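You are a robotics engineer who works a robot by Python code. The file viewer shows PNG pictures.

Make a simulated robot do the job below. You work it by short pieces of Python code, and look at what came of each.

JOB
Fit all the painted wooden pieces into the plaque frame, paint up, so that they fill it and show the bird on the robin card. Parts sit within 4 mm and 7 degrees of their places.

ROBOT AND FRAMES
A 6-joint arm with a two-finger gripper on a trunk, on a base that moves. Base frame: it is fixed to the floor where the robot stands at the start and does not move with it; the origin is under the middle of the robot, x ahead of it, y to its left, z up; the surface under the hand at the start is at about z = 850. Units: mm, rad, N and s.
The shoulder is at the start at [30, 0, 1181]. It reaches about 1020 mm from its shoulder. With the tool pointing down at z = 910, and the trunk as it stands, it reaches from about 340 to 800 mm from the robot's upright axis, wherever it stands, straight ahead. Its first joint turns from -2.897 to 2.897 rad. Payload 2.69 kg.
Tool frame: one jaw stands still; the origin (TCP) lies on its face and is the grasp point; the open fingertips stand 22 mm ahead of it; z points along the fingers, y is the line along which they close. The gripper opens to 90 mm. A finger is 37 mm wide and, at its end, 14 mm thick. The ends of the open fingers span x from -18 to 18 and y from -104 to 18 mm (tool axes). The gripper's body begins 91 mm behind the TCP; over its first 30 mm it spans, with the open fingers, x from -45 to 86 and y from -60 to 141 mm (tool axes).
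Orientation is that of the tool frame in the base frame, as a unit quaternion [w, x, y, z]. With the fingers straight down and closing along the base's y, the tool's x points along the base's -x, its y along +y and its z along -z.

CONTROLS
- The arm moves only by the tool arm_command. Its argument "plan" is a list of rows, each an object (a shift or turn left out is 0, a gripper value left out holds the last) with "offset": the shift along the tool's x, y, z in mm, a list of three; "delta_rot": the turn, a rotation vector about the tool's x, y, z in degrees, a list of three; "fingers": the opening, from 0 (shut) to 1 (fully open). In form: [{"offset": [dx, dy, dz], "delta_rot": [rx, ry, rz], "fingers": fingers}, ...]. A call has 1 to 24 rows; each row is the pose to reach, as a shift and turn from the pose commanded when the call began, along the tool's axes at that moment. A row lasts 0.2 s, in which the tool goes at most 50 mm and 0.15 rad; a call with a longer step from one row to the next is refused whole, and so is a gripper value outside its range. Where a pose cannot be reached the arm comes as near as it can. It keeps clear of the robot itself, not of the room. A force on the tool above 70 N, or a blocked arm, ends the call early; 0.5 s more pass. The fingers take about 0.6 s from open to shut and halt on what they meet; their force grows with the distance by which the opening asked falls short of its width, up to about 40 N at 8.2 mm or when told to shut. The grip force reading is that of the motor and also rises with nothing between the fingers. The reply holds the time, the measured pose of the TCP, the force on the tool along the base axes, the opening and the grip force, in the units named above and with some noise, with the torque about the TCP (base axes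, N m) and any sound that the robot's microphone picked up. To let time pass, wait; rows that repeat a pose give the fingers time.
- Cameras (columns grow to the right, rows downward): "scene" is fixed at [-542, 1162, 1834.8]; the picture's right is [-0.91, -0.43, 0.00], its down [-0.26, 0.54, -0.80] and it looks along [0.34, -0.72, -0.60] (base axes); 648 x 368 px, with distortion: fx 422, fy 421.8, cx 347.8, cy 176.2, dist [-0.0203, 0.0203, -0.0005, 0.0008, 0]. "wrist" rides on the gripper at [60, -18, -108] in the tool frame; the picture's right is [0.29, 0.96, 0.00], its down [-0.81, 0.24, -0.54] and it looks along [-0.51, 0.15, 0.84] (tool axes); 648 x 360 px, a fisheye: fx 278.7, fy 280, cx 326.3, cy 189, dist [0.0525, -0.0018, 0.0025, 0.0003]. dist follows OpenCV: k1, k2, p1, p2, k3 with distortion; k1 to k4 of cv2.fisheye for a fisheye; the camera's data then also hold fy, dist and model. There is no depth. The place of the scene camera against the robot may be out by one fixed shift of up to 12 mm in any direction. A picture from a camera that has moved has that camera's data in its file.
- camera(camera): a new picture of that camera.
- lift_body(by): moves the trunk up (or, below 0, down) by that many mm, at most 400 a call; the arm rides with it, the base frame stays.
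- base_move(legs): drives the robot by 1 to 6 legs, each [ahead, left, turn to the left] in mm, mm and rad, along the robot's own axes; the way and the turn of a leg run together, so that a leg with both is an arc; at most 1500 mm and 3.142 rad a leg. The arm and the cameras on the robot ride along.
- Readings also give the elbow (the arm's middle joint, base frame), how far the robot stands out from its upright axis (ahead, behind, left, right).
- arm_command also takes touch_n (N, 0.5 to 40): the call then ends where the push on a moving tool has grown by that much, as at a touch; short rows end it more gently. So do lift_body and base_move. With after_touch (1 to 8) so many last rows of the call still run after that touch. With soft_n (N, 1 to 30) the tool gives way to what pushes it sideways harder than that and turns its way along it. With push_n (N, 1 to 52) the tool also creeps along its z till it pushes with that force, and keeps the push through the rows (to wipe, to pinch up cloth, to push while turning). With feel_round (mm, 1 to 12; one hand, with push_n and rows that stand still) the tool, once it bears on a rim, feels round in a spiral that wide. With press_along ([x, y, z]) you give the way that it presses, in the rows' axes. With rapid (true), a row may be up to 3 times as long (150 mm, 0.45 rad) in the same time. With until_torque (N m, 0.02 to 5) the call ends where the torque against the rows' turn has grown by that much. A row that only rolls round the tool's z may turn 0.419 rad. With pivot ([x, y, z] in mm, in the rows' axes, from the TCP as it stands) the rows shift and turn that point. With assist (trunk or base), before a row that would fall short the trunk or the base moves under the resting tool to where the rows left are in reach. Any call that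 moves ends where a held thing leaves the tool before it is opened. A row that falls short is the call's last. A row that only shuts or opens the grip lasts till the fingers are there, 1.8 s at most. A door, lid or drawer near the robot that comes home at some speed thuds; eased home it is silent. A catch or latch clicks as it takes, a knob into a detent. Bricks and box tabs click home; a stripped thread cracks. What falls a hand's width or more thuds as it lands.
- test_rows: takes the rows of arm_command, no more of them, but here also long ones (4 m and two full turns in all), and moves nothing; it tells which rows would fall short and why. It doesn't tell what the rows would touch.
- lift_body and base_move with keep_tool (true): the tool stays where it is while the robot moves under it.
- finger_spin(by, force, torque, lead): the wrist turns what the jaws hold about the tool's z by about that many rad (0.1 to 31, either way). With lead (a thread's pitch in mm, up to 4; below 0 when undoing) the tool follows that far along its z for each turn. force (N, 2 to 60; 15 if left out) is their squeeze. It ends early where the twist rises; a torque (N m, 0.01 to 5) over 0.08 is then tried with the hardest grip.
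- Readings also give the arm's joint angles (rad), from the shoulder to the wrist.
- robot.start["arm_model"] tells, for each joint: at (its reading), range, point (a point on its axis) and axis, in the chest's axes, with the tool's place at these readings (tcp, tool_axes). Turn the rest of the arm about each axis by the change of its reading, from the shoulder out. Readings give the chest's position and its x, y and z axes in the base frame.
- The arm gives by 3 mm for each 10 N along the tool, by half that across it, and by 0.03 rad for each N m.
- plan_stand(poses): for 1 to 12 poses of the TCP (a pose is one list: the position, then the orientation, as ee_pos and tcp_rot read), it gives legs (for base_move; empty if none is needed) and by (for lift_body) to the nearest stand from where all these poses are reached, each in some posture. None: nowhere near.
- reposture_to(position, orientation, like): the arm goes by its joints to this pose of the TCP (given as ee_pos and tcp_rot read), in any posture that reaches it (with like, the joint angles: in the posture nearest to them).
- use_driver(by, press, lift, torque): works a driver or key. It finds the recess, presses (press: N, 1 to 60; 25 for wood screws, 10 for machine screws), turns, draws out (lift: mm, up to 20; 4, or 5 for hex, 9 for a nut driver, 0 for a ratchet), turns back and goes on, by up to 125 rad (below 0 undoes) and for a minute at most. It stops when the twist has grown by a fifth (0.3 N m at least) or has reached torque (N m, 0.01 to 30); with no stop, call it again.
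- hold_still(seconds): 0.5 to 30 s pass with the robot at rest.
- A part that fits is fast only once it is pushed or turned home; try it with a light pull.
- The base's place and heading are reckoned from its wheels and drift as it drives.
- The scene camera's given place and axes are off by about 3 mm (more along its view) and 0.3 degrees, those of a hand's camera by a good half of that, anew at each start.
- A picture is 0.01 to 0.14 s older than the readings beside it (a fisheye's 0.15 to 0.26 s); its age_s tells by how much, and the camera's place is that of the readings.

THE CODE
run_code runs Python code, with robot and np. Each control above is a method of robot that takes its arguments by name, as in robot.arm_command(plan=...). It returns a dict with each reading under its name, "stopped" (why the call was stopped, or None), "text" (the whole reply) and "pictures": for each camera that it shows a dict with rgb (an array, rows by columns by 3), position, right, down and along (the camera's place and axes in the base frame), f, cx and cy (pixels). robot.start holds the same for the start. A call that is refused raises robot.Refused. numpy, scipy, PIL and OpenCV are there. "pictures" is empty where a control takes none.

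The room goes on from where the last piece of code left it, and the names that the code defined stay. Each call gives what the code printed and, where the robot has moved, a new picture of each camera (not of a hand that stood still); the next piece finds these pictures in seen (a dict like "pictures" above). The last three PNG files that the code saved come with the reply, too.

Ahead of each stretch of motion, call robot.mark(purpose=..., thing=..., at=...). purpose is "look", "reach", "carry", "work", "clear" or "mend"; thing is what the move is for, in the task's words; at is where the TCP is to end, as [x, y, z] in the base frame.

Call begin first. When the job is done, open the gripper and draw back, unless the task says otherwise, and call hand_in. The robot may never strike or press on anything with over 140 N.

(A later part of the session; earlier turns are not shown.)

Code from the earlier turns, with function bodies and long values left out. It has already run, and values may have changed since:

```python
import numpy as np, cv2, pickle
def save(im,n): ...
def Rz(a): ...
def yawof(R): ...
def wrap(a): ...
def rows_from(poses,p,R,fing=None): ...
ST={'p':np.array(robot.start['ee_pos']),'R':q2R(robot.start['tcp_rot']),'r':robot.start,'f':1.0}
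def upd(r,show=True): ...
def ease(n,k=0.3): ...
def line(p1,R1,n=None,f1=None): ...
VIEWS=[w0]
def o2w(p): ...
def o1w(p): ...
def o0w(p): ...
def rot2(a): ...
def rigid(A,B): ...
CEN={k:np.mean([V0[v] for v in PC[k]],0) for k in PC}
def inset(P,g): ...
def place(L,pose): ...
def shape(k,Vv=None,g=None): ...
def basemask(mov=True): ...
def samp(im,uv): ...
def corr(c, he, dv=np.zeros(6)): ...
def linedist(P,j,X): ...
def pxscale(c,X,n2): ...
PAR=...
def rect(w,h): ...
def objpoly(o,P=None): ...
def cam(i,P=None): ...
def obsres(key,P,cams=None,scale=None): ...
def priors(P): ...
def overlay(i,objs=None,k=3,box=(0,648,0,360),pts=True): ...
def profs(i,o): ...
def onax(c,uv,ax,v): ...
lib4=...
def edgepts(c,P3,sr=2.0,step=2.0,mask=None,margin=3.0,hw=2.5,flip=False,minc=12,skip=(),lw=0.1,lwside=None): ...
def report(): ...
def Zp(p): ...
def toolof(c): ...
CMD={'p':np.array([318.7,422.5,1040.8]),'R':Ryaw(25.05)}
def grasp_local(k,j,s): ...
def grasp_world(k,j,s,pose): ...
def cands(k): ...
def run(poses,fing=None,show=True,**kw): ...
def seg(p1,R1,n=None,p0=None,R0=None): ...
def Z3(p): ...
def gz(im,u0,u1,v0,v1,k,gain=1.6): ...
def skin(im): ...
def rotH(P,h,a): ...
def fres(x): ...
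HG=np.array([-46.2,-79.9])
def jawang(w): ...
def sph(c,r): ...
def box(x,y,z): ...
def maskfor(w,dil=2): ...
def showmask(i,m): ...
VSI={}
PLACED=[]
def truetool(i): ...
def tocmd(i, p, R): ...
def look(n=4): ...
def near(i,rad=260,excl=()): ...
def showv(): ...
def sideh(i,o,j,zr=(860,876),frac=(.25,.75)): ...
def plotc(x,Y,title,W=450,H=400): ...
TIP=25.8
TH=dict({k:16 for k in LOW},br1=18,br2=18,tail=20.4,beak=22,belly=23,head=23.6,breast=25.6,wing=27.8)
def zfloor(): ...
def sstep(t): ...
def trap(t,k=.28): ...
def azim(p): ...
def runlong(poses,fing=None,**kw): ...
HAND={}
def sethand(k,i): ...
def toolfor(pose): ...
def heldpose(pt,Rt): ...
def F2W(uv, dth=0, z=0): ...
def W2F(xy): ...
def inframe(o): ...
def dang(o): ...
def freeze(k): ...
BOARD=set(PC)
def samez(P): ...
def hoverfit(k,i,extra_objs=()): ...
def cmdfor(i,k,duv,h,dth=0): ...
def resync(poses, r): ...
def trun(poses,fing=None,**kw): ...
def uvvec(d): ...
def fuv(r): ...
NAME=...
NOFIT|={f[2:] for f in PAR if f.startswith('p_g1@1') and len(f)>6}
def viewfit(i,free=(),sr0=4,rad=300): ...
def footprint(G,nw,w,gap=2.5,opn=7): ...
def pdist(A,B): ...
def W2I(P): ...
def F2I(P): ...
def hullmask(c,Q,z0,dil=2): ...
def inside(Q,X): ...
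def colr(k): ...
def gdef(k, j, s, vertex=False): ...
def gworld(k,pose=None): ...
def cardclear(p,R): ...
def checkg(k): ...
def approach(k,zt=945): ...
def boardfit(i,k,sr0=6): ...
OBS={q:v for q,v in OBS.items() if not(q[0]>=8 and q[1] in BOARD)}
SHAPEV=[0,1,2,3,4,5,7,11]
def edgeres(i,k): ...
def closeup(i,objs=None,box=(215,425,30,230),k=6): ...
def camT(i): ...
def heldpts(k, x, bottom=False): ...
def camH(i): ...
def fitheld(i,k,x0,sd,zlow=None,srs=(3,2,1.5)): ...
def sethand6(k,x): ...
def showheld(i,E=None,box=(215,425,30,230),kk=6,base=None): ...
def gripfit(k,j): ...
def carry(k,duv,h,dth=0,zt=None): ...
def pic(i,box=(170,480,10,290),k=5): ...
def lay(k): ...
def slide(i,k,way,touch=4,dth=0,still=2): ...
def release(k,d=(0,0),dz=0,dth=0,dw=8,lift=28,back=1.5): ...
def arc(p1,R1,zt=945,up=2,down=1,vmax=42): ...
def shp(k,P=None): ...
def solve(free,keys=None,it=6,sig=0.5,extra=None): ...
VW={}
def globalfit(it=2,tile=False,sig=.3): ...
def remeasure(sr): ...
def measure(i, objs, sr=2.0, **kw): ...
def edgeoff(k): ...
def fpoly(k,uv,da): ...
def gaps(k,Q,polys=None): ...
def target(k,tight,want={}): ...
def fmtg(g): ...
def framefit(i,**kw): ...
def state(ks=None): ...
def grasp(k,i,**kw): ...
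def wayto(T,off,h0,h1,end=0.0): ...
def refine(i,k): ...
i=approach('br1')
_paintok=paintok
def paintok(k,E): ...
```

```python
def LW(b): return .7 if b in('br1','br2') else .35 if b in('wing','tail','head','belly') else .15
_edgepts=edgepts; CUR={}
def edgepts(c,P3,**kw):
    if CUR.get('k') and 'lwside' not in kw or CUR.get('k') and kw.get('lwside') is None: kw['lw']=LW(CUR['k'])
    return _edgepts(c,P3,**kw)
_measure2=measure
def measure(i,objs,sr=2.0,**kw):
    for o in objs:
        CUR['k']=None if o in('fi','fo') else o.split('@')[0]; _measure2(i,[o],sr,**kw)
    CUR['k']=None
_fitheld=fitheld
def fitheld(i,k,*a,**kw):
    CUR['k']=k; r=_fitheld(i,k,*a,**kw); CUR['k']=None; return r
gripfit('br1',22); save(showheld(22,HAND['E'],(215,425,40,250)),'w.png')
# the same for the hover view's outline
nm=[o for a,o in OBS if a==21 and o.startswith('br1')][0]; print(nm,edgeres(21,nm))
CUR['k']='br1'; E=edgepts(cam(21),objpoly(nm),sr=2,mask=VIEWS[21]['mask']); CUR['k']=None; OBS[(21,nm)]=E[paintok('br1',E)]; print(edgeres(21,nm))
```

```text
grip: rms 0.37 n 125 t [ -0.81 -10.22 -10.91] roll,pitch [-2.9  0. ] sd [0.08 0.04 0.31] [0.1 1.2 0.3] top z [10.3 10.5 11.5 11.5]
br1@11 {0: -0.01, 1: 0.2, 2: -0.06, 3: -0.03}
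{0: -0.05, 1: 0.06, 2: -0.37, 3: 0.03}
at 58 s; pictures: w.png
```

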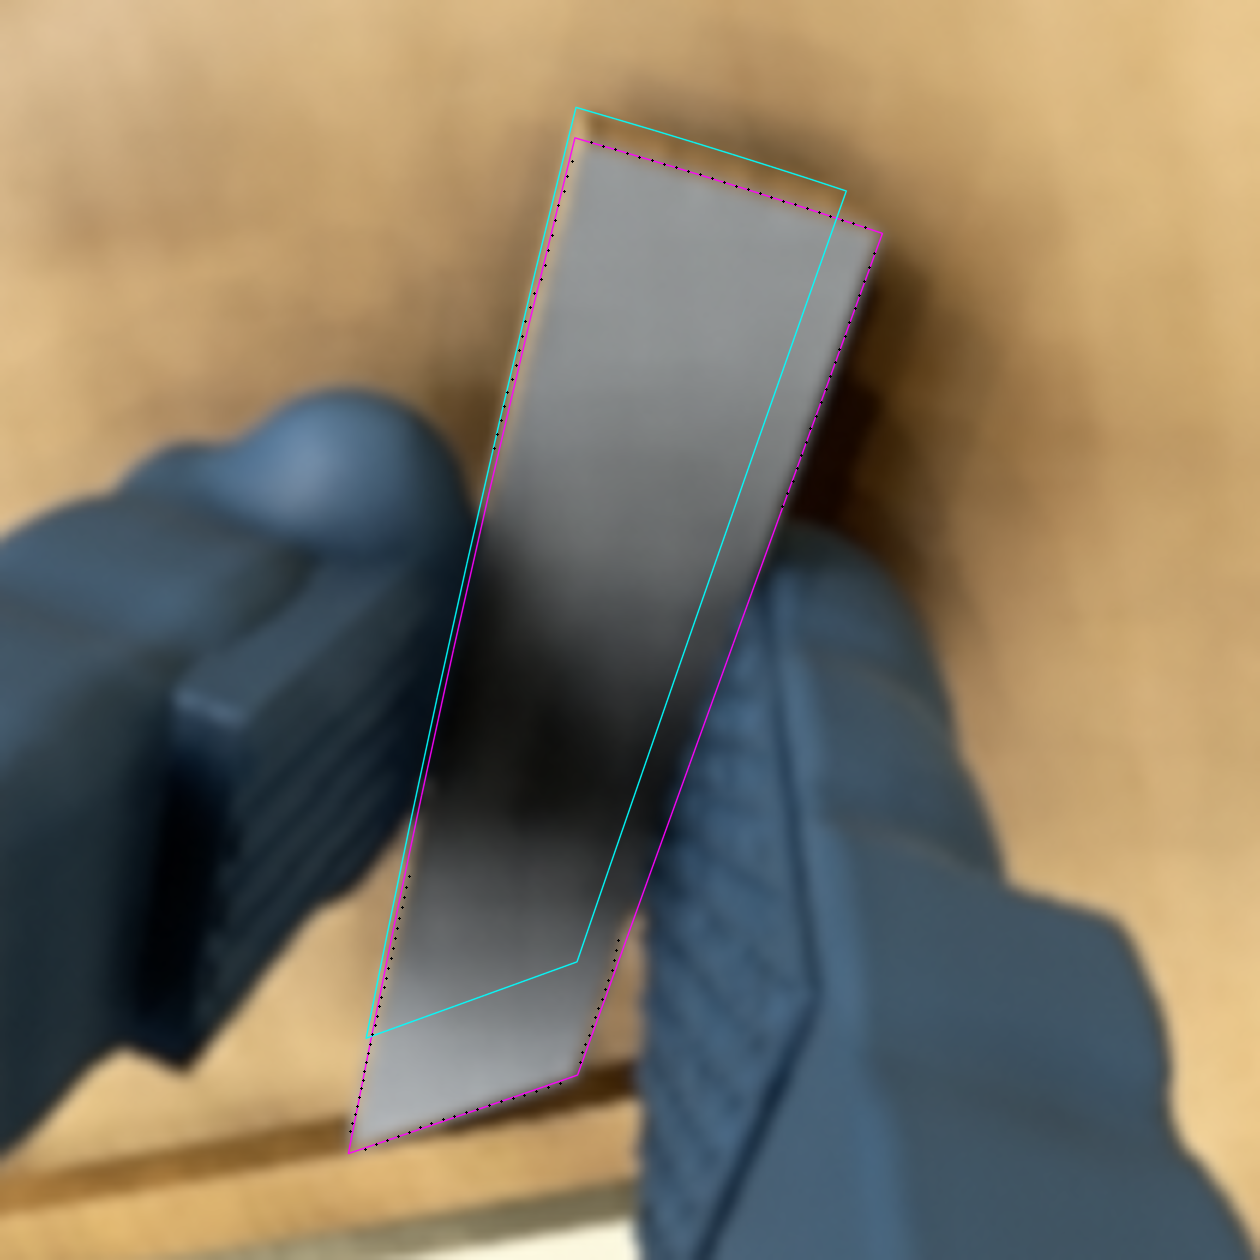

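```python
src=lib4.replace("(c['position']-a)@no>0","(c['position']+c.get('shift',0)-a)@no>-1").replace('def edgepts','def _edgepts'); exec(src)
def edgepts(c,P3,**kw):
    k=CUR.get('k')
    if k:
        br=k in('wing','tail','head'); kw['lw']=.7; kw['lwside']=.3 if br else .1
    return _edgepts(c,P3,**kw)
_camH=camH
def camH(i):
    d=_camH(i); d['shift']=np.array([0,-12.,0]); return d
def edgesonly(i,o,sr=2):
    CUR['k']=o.split('@')[0]; E=edgepts(cam(i),objpoly(o),sr=sr,mask=VIEWS[i]['mask']); CUR['k']=None; OBS[(i,o)]=E[paintok(o,E)]
for (i_,o) in list(OBS):
    if i_ in SHAPEV and '@' in o and i_>=3 and o not in NOFIT and VIEWS[i_]['p'][2]<930 and np.linalg.norm(PAR['p_'+o][:2]-VIEWS[i_]['p'][:2])<40: edgesonly(i_,o)
for i_ in(0,1,2): VW[i_]=.25
HK=HAND['k']; keep=PAR['p_br1'].copy(); PAR['p_br1']=np.array([0,0,0,0.]); 
for i_ in SHAPEV: measure(i_,[o for o in BOARD if (i_,o) in OBS],2)
PAR['p_br1']=keep
for (i_,o) in list(OBS):
    if o==nm and i_!=21 and np.linalg.norm(PAR['p_'+o][:2]-VIEWS[i_]['p'][:2])>150: OBS[(i_,o)]=OBS[(i_,o)][::3]
print(globalfit(2),PAR['fd']); print(edgeres(21,nm),edgeoff('br1').round(2).tolist())
for k in('g1','g2','g3'): print(k,edgeoff(k).round(2).tolist())
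gripfit('br1',22); save(showheld(22,HAND['E'],(215,425,40,250)),'w.png')
```

```text
(np.float64(0.21989815942772167), 5825) [189.89 152.05 220.66 182.96]
{0: -0.07, 1: 0.07, 2: -0.1, 3: -0.03} [[-0.05, -0.23], [0.0, 0.23], [-0.17, -0.1], [0.08, 0.17]]
g1 [[0.07, -0.05], [-0.04, 0.15], [-0.01, 0.02], [0.03, 0.07]]
g2 [[0.16, -0.07], [-0.85, -0.98], [-0.07, 0.16], [-1.07, -0.84]]
g3 [[0.17, 0.06], [-0.03, 0.03], [0.06, 0.17], [0.02, -0.03]]
 grip: rms 0.22 n 127 t [ -0.72  -9.99 -10.8 ] roll,pitch [-6.4  0.1] sd [0.07 0.03 0.25] [0.1 0.9 0.2] top z [ 9.5 10.  12.  12. ]
at 58 s; pictures: w.png
```

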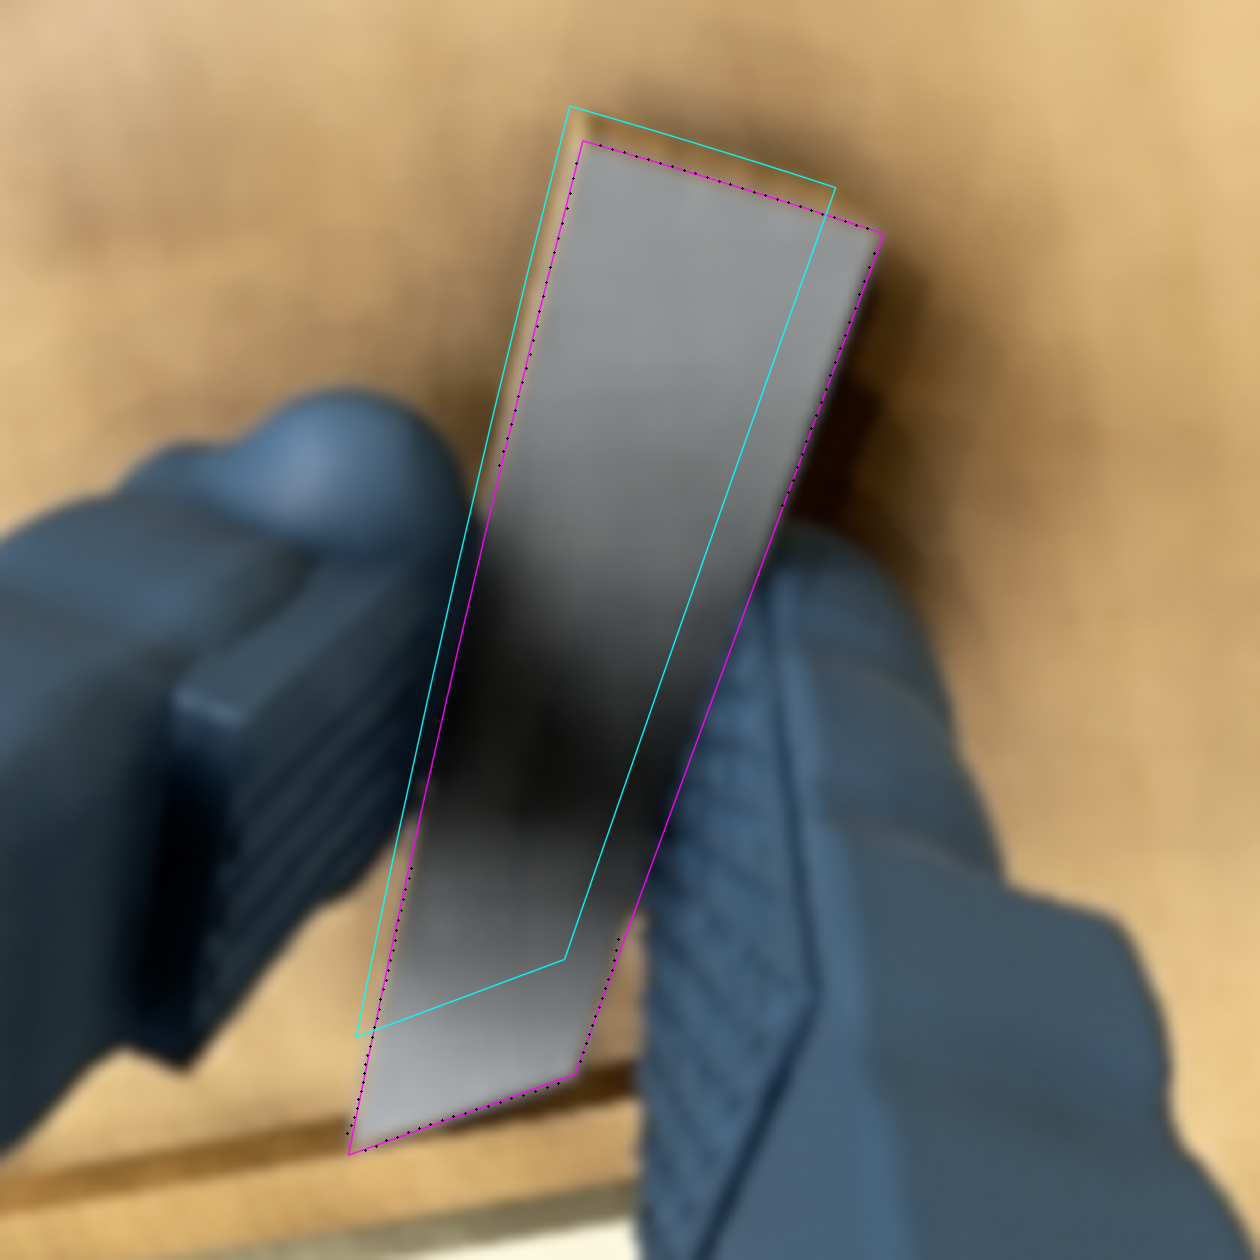

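```python
def hmin(k,T,dw=5,marg=.6):
    pt,Rt=toolfor(F2W(CEN[k]+T[:2],np.radians(T[2]),zfloor()+TH[k])); w=ST['r']['width']; pts=[]
    for ww in(w,w+dw):
        K=rotH(np.array([0,-45.5,11.2]),HG,jawang(ww))
        S_=np.vstack([sph(K+[x,0,0],10.1) for x in np.linspace(-11,11,5)]); pts.append(S_[(S_[:,1]<K[1]+8)])
    pts.append(np.array([(x,y,TIP-max(0,abs(x)-11)*.6-max(0,y-8)*.5) for x in np.linspace(-17,17,9) for y in(2,5,8,13)]))
    out=[]
    for P in(np.vstack(pts[:2]),pts[2]):
        X=P@Rt.T+pt; top=np.full(len(X),zfloor()); uv=W2F(X); FW,FH=PAR['fd'][:2]
        top[(uv[:,0]<0)|(uv[:,0]>FW)|(uv[:,1]<0)|(uv[:,1]>FH)]=PAR['fr'][3]
        for o in PLACED: top[inside(objpoly(o)[:,:2],X)]=PAR['p_'+o][3]
        out.append((top-X[:,2]).max())
    print(' hmin moving %.1f fixed %.1f'%tuple(out)); return max(0.3,max(out)+marg)
T=target('br1',[0,3],{3:.6}); hm=hmin('br1',T)
i=carry('br1',T[:2]+[2,3],20,T[2]); pic(i); T=target('br1',[0,3],{3:.6})
```

```text
target br1 [ 0.68 -0.11  0.08] 0-g1:0.0/0.2 0-g2:-0.0/0.1 3-wall:0.6/0.6
 hmin moving 6.8 fixed -4.1
t 60.8 p [352.2, 340.8, 923.1] yaw -75.30 tilt [-0.3 -0.2] F [0.5, 0.6, 1.0] w 20.0 ff 6.2 q7 2.128 stop None []
 view 23 tool [352.17 343.74 921.83] yaw -75.48 tilt [-0.27 -0.09] | -cmd [0.16 1.39 1.17] [-0.09  0.27 -0.4 ] | read-cam [ 0.03 -2.94  1.27]
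 frame fit [  0.22 413.  ] dv [ 0.8 -1.6  0.2] [0.1  0.07 0.05]
  g1 [ 0.8 -0. ] -0.1°(68); g3 [ 0.4 -0. ] -0.1°(53); g2 [ 0.7 -0.3] 0.8°(27)
  held br1 rms 0.23 n 126 slip [ 0.12  0.01 -0.37] roll,pitch [-8.1 -0.1] | underside uv [2.93 3.15] ang -0.30 above floor 20.6
  gaps 0-g1:3.4/3.5 0-g2:4.1/3.3 3-wall:3.0/2.7
 target br1 [ 0.68 -0.33 -0.21] 0-g1:-0.0/0.1 0-g2:0.7/-0.0 3-wall:0.7/0.5
at 61 s; pictures: scene, wrist, w.png
```

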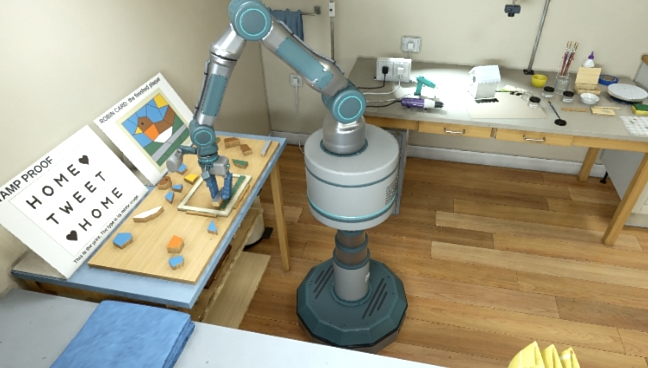

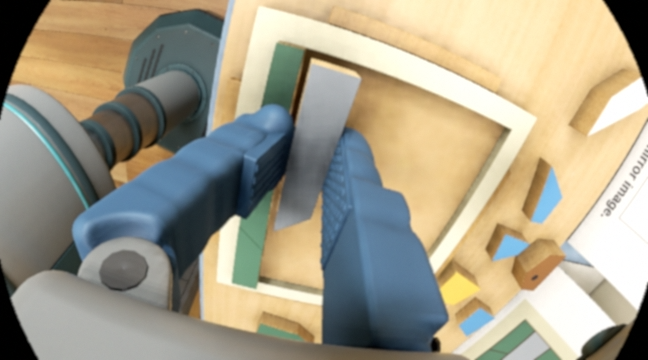

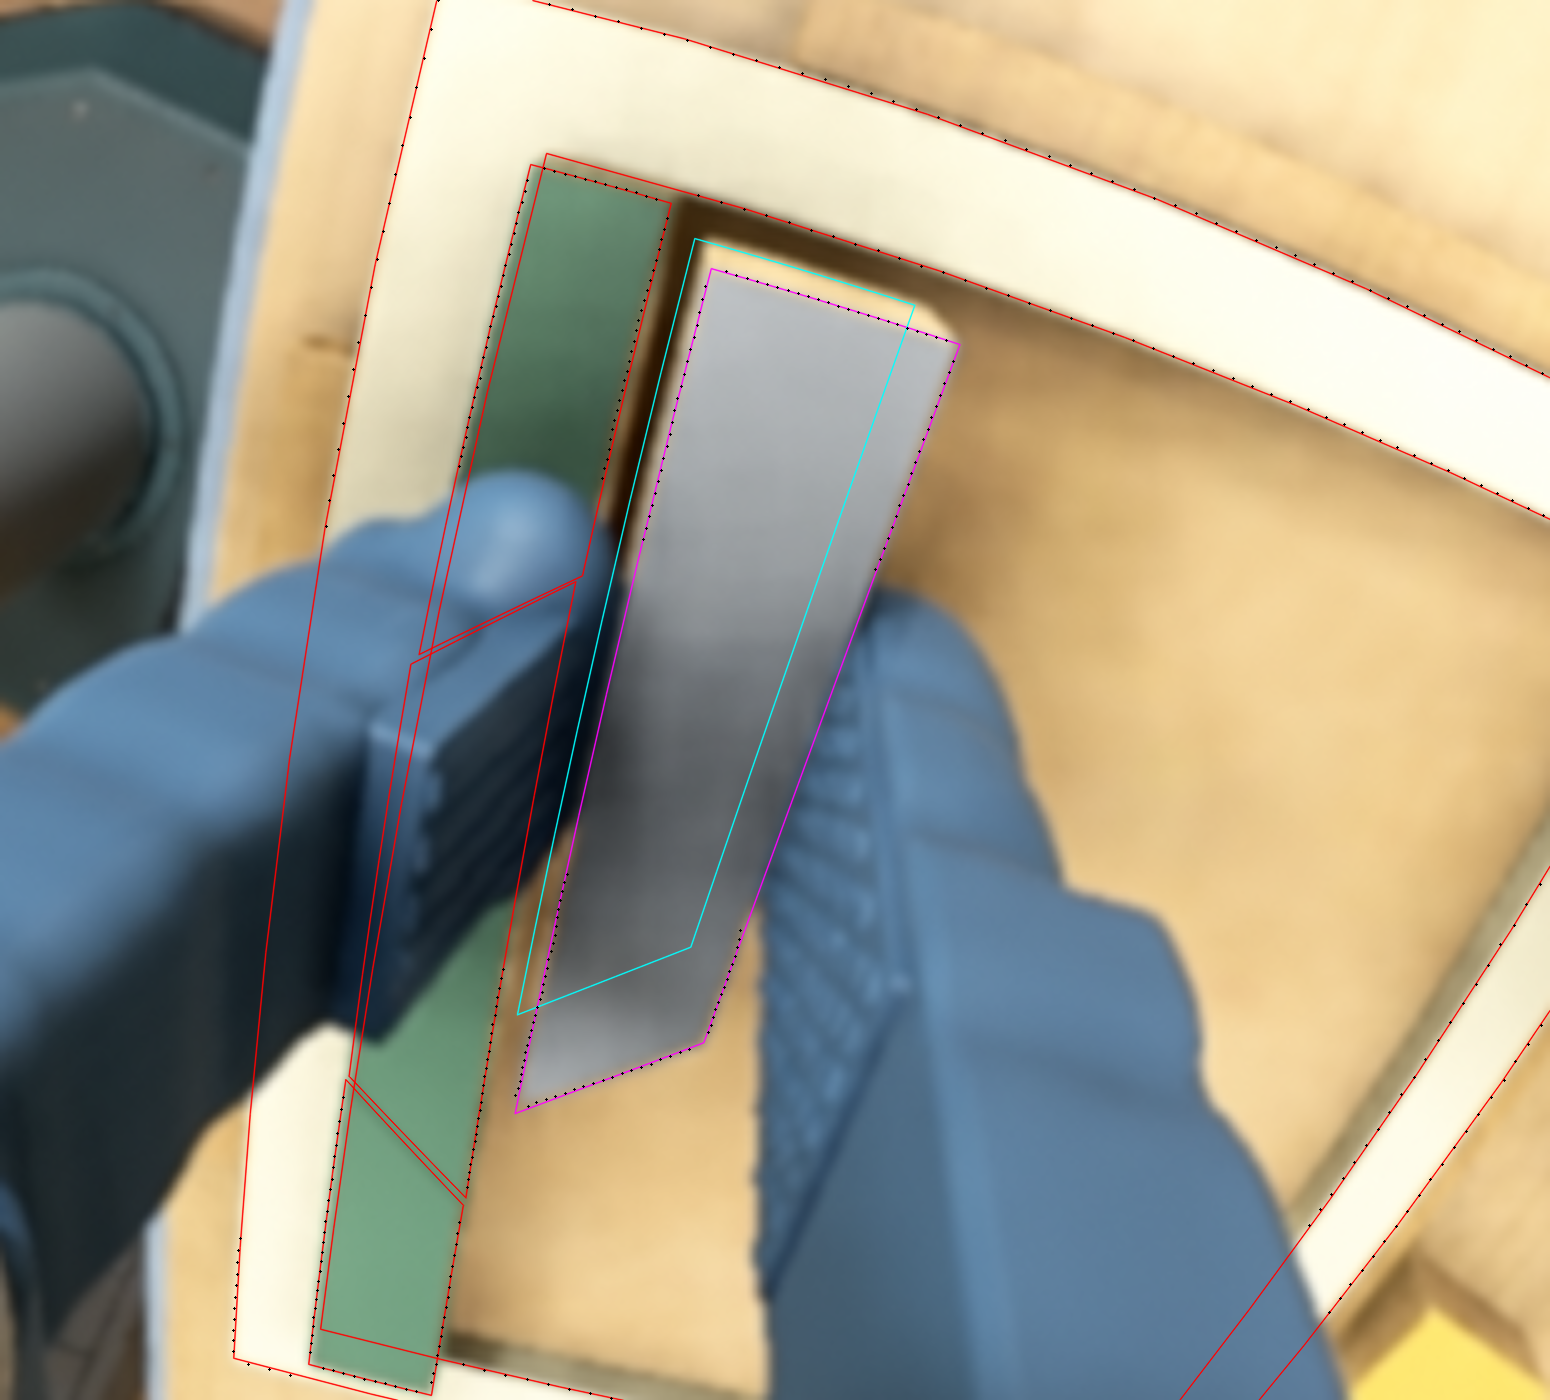

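```python
PAR['p_g2']=F2W(CEN['g2']+[.6,.1],np.radians(.05),zfloor()+16)
ROLL=[np.radians(-4.8),np.radians(.7)]
_fitheld2=fitheld
def fitheld(i,k,x0,sd,*a,**kw):
    x0=x0.copy(); sd=sd.copy(); x0[4]=ROLL[0]; sd[4]=ROLL[1]; return _fitheld2(i,k,x0,sd,*a,**kw)
_framefit2=framefit
def framefit(i,**kw):
    kw.setdefault('psd',(.3,.3,.003)); _framefit2(i,**kw)
framefit(23,sr0=2.5); T=target('br1',[0,3],{3:.6}); hm=hmin('br1',T)
i=slide(23,'br1',wayto(T,(1.8,2.5),20,hm,0),still=1); pic(i)
```

```text
frame fit [  0.23 413.  ] dv [ 0.8 -1.5  0.2] [0.09 0.07 0.04]
  g1 [ 0.8 -0. ] -0.2°(68); g3 [ 0.5 -0. ] -0.1°(53); g2 [0.6 0. ] 0.2°(27)
  held br1 rms 0.23 n 126 slip [ 0.1  -0.   -0.49] roll,pitch [-5.9 -0.4] | underside uv [3.13 3.85] ang -0.33 above floor 20.2
  gaps 0-g1:4.1/4.1 0-g2:4.0/3.7 3-wall:3.2/2.9
 target br1 [ 0.68 -0.2  -0.09] 0-g1:-0.0/0.2 0-g2:0.0/-0.0 3-wall:0.7/0.5
 hmin moving 5.6 fixed -5.3
t 62.8 p [347.2, 343.1, 908.1] yaw -74.89 tilt [ 0.09 -0.07] F [-0.4, -0.3, -0.3] w 20.0 ff 5.7 q7 2.138 stop None []
  F uvz [ 0.19 -0.46 -0.3 ] T [-0.01, 0.01, 0.0]
 view 24 tool [347.38 344.21 907.85] yaw -74.83 tilt [0.21 0.07] | -cmd [-0.02  0.42  1.1 ] [0.08 0.14 0.02] | read-cam [-0.18 -1.11  0.25]
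 frame fit [  0.27 380.  ] dv [0.3 0.7 0.4] [ 0.07  0.03 -0.09]
  g1 [ 0.7 -0.1] -0.2°(36); g3 [ 0.4 -0.1] -0.1°(52); g2 [ 0.6 -0.1] 0.2°(32)
  held br1 rms 0.24 n 126 slip [ 0.04  0.12 -0.27] roll,pitch [-5.5 -0.4] | underside uv [-0.52 -0.29] ang 0.37 above floor 6.1
  gaps 0-g1:-0.3/0.2 0-g2:0.1/0.5 3-wall:-0.6/-0.6
at 63 s; pictures: scene, wrist, w.png
```

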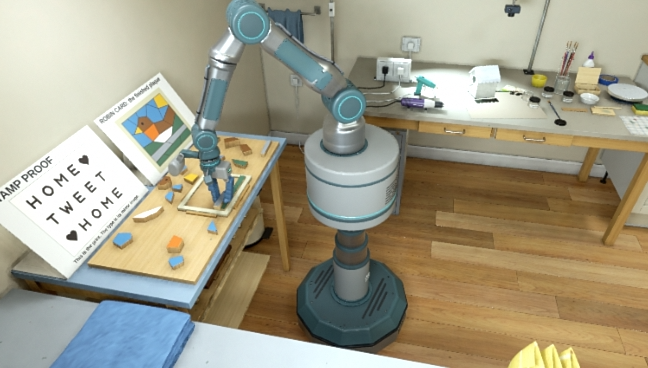

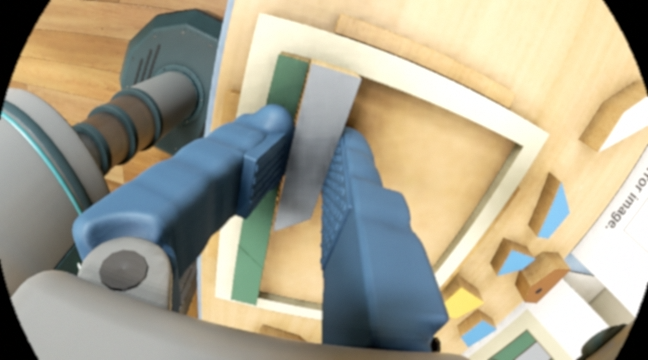

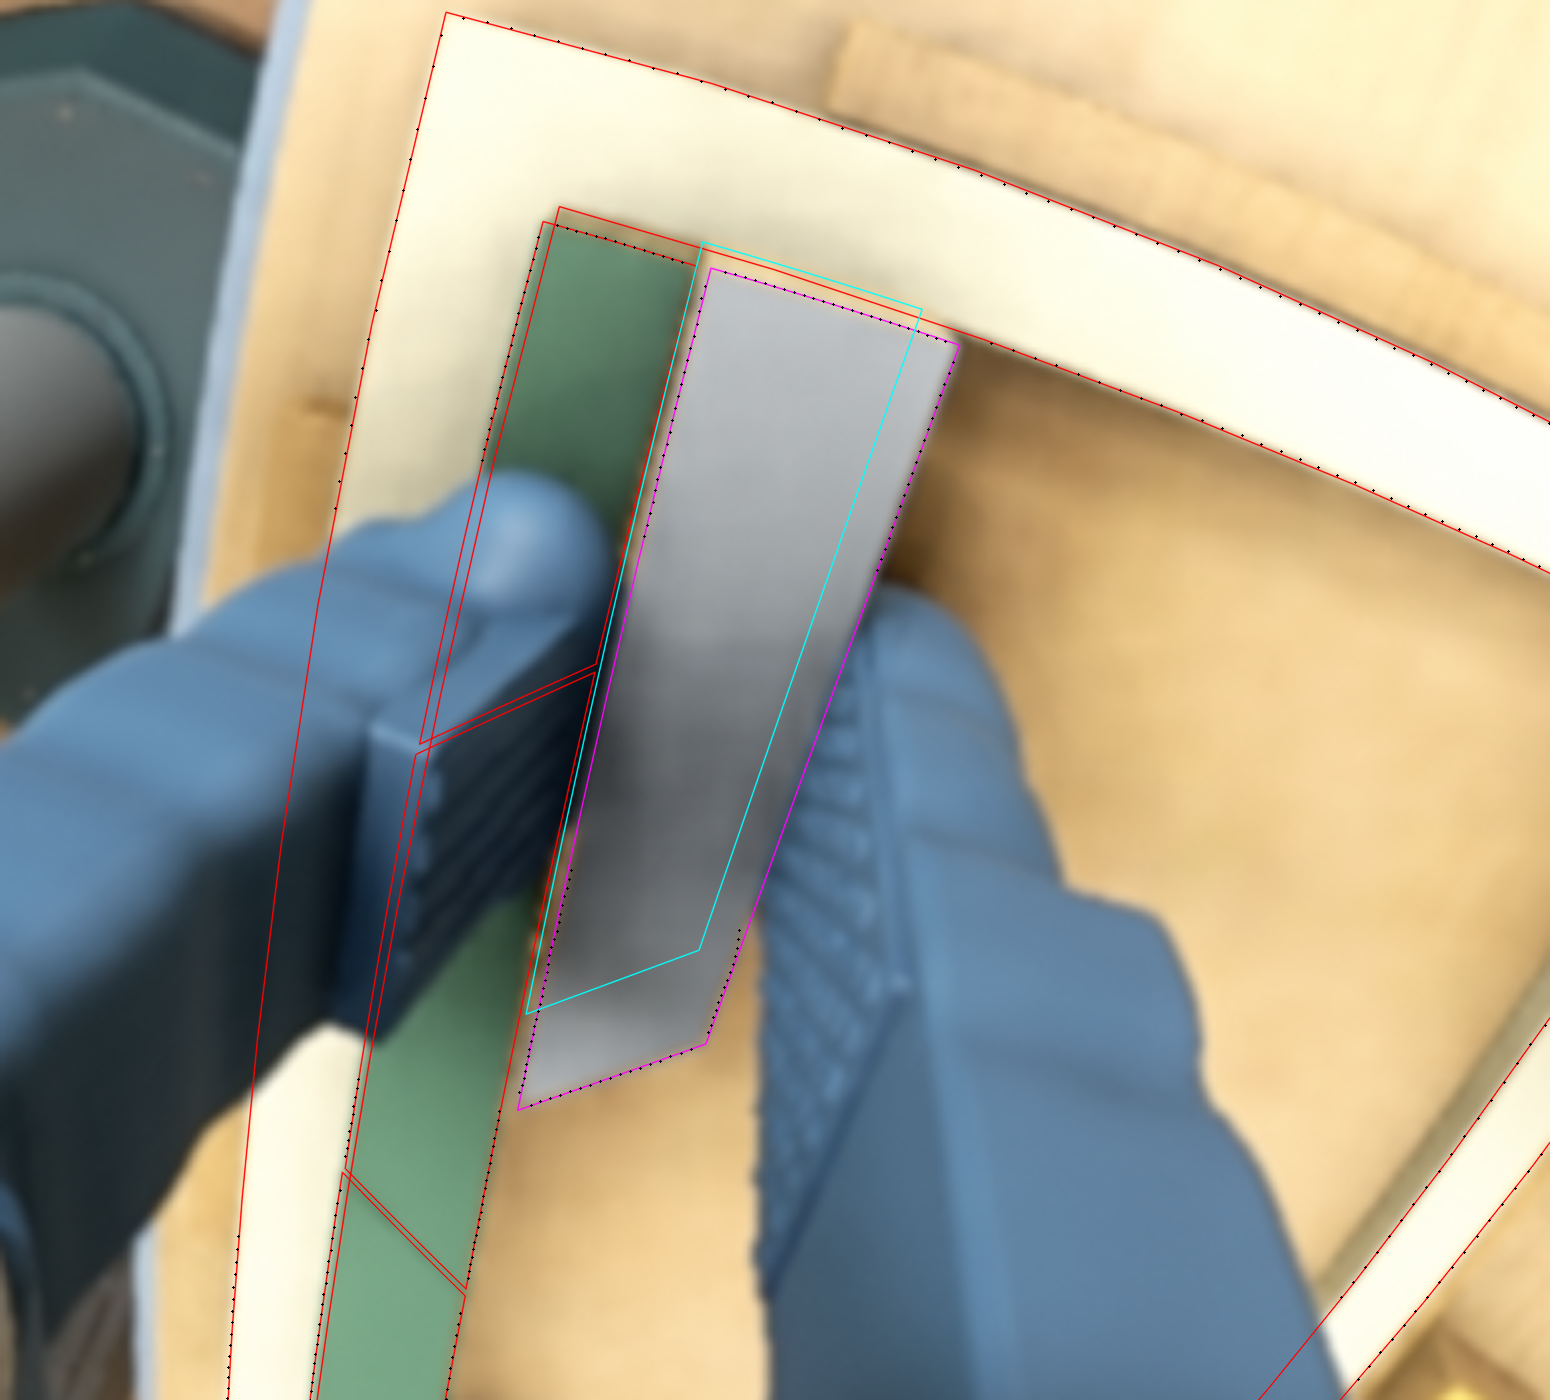

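```python
_fitheld3=fitheld
def fitheld(i,k,x0,sd,zlow=None,**kw):
    x0=x0.copy()
    if zlow is None: x0[2]=HAND['z0']
    r=_fitheld3(i,k,x0,sd,zlow,**kw)
    if zlow is not None: HAND['z0']=r[0][2]
    return r
HAND['z0']=-10.8
def nudge(k,d=(0,0),dz=0,dth=0,touch=None):
    # turn about the piece's middle
    c=np.r_[PAR['p_'+k][:2],0]; Rr=Rz(np.radians(dth)); i0=len(VIEWS)-1; off=truetool(i0)[0]-CMD['p']
    p=c+Rr@(CMD['p']+off-c)-off+uvvec(d)+[0,0,dz]; R=Rr@CMD['R']
    robot.mark(purpose='carry',thing=NAME[k],at=p.tolist())
    r=trun([((p+CMD['p'])/2,R),(p,R),(p,R)],**({'touch_n':touch} if touch else {})); print('  F uvz',fuv(r),'T',r['ft_torque'])
    j=look(5); PAR['v%d'%j]=PAR['v%d'%i0].copy(); framefit(j,sr0=3); return j
i=nudge('br1',(1.3,0),-0.7,-0.4); pic(i)
```

```text
t 63.5 p [346.9, 343.0, 908.1] yaw -75.46 tilt [ 0.02 -0.16] F [0.2, -0.3, -0.1] w 20.0 ff 5.6 q7 2.145 stop None []
  F uvz [ 0.34  0.12 -0.1 ] T [0.01, -0.01, -0.01]
 view 25 tool [347.57 344.36 907.89] yaw -75.41 tilt [0.17 0.01] | -cmd [-0.16  1.9   1.83] [ 0.02  0.18 -0.16] | read-cam [-0.67 -1.36  0.21]
 frame fit [  0.26 389.  ] dv [ 0.3 -0.6 -0.4] [0.08 0.05 0.  ]
  g1 [ 0.8 -0.1] -0.2°(38); g3 [ 0.3 -0. ] -0.1°(52); g2 [ 0.6 -0.1] 0.2°(33)
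  held br1 rms 0.30 n 125 slip [-0.14 -0.03  0.52] roll,pitch [-5.9 -0. ] | underside uv [ 0.17 -0.53] ang -0.05 above floor 6.1
  gaps 0-g1:-0.3/-0.0 0-g2:-0.1/-0.2 3-wall:0.1/0.0
at 64 s; pictures: scene, wrist, w.png
```

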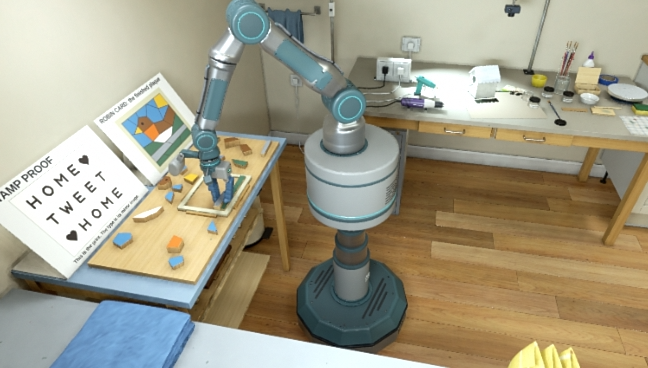

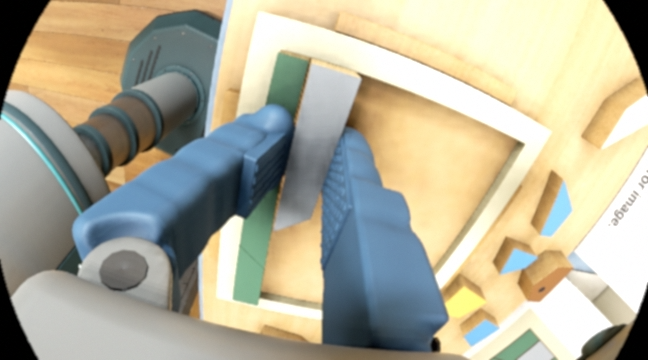

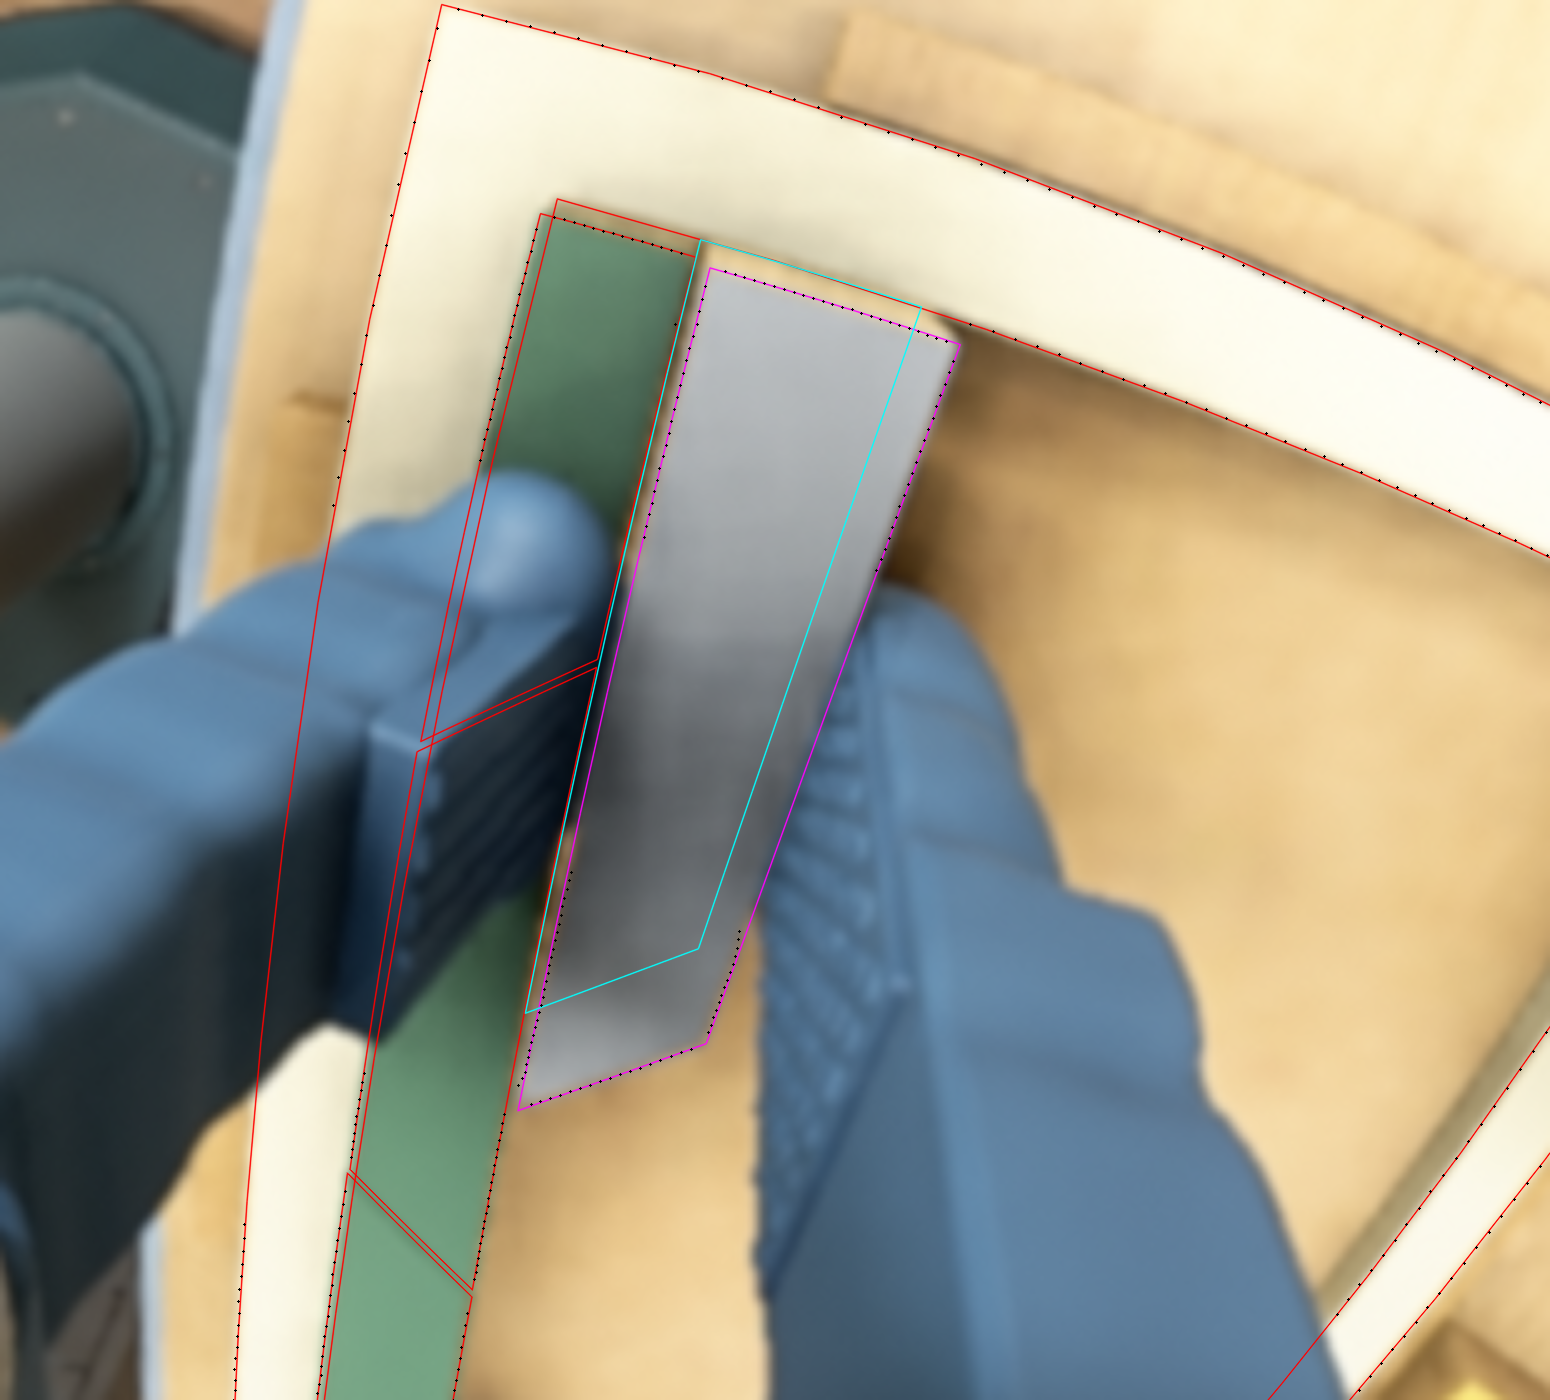

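```python
i=release('br1',(0.6,0),dw=5.5,lift=24); pic(i); state()
```

```text
t 64.0 p [347.4, 342.5, 907.7] yaw -75.46 tilt [ 0.02 -0.16] F [0.3, 0.4, 0.1] w 20.0 ff 5.8 q7 2.143 stop None []
  F uvz [-0.31  0.39  0.1 ]
t 65.8 p [349.9, 341.3, 932.7] yaw -75.46 tilt [ 0.09 -0.07] F [-1.5, 0.2, -0.2] w 24.6 ff 0.1 q7 2.145 stop None []
 view 26 tool [349.05 342.44 932.4 ] yaw -75.47 tilt [ 0.29 -0.04] | -cmd [-0.28  0.18  2.34] [-0.03  0.06 -0.22] | read-cam [ 0.85 -1.14  0.3 ]
 frame fit [  0.25 494.  ] dv [ 0.8  0.5 -1.3] [ 0.15 -0.03 -0.01]
  g1 [ 0.8 -0.2] -0.1°(36); g3 [ 0.3 -0.1] -0.1°(53); g2 [ 0.6 -0.1] 0.2°(24); br1 [ 1.3 -0.1] 0.1°(135)
 frame fit [  0.25 494.  ] dv [ 1.   0.4 -1.2] [0.17 0.03 0.01]
  g1 [ 0.9 -0.1] -0.1°(36); g3 [ 0.4 -0. ] -0.1°(53); g2 [ 0.6 -0.1] 0.2°(24); br1 [1.4 0. ] 0.2°(135)
   g1 [ 0.9 -0.1] -0.1° 0-wall:-0.1/-0.1 1-g2:0.8/0.7 2-br1:0.4/0.1 3-wall:0.9/0.8
   g3 [ 0.4 -0. ] -0.1° 0-wall:-0.1/-0.1 1-wall:0.3/0.2 3-g2:1.1/0.8
   g2 [ 0.6 -0.1] 0.2° 0-wall:-0.3/0.2 1-g3:0.8/1.1 2-br1:0.5/0.3 3-g1:0.7/0.8
   br1 [1.4 0. ] 0.2° 0-g1:0.1/0.4 0-g2:0.3/0.5 3-wall:1.3/1.3
at 66 s; pictures: scene, wrist, w.png
```

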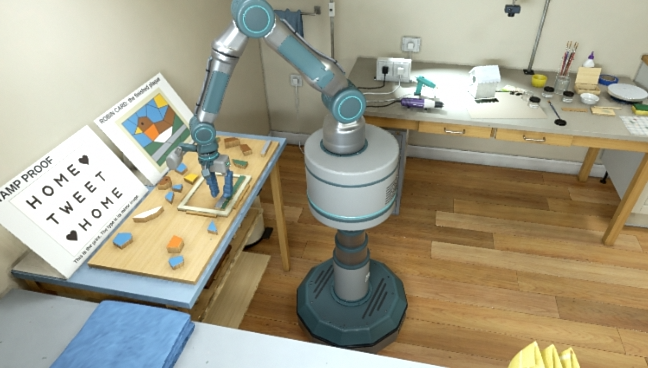

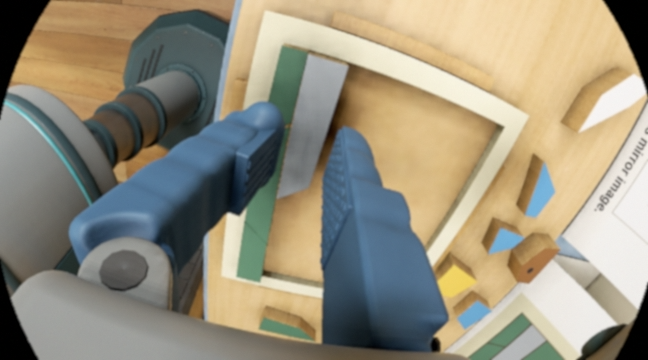

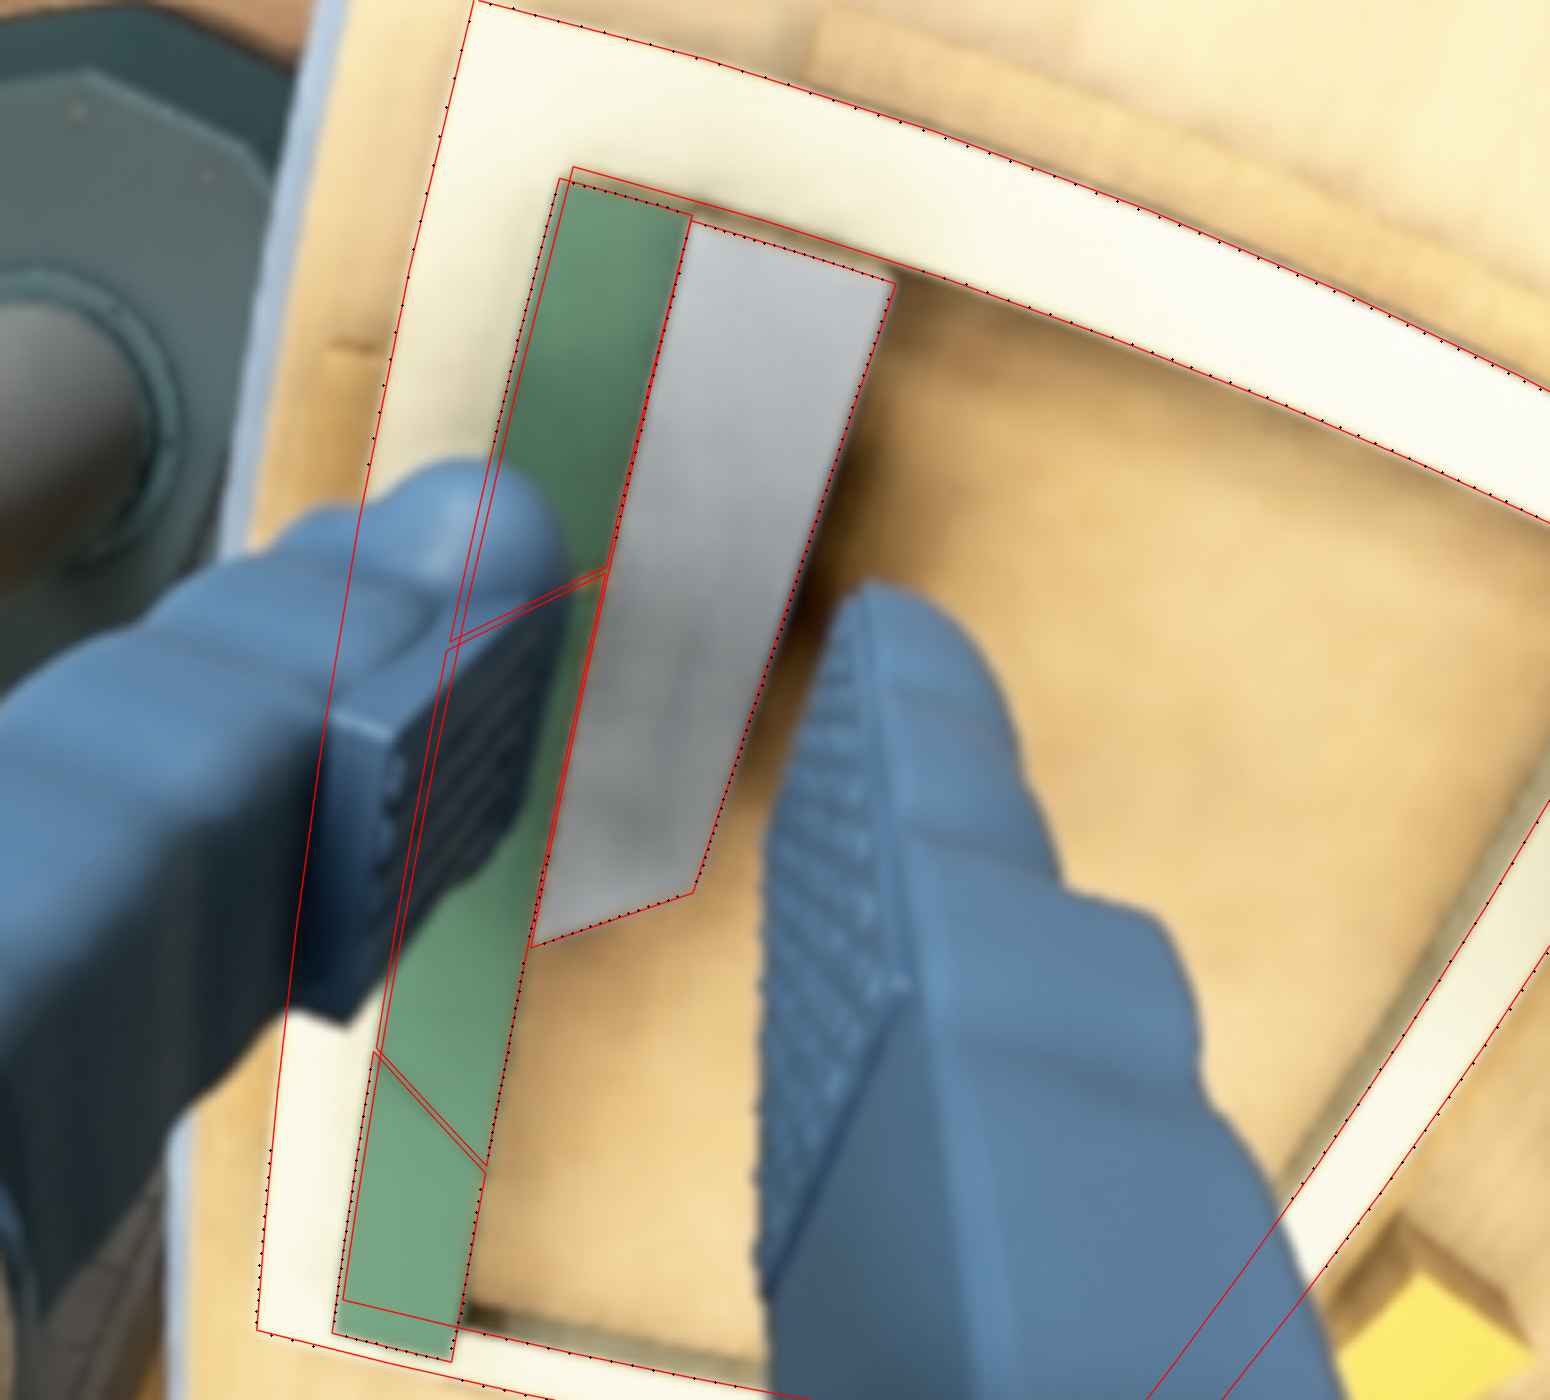

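```python
i=approach('br2'); refine(i,'br2'); save(overlay(i),'w.png'); T=target('br2',[0])
```

```text
t 71.4 p [386.1, -19.3, 918.9] yaw 108.55 tilt [ 0. -0.] F [0.1, -0.3, -0.6] w 24.6 ff 0.0 q7 -1.962 stop None []
 view 27 tool [388.6  -20.06 918.57] yaw 108.40 tilt [-0.02  0.06] | -cmd [ 1.78 -1.95  0.11] [0.06 0.02 0.  ] | read-cam [-2.5   0.76  0.33]
 fit [   0.33 1811.  ] br2 pts 185 edge res mm {0: -0.48, 1: -0.05, 2: -0.23, 3: -0.04} moved [-0.1   0.06  0.05] dv [-0.1 -1.1  1.1]
 in tool [[36.9, -22.2, 36.9], [-57.4, -19.3, 36.6], [-58.0, -3.6, 36.7], [52.2, -3.3, 37.0]]
 global [   0.22 6221.  ] fd [189.85 152.02 220.52 182.95] br2 {0: -0.03, 1: -0.01, 2: -0.02, 3: -0.01} top 17.9 edge off [[-0.2, -0.3], [-0.2, 0.1], [-0.2, -0.3], [-0.2, 0.2]]
 target br2 [ 0.7   0.24 -0.65] 0-g2:1.0/0.5 0-g3:0.4/0.0 1-wall:0.2/-0.3 3-br1:0.1/-0.3
at 71 s; pictures: scene, wrist, w.png
```

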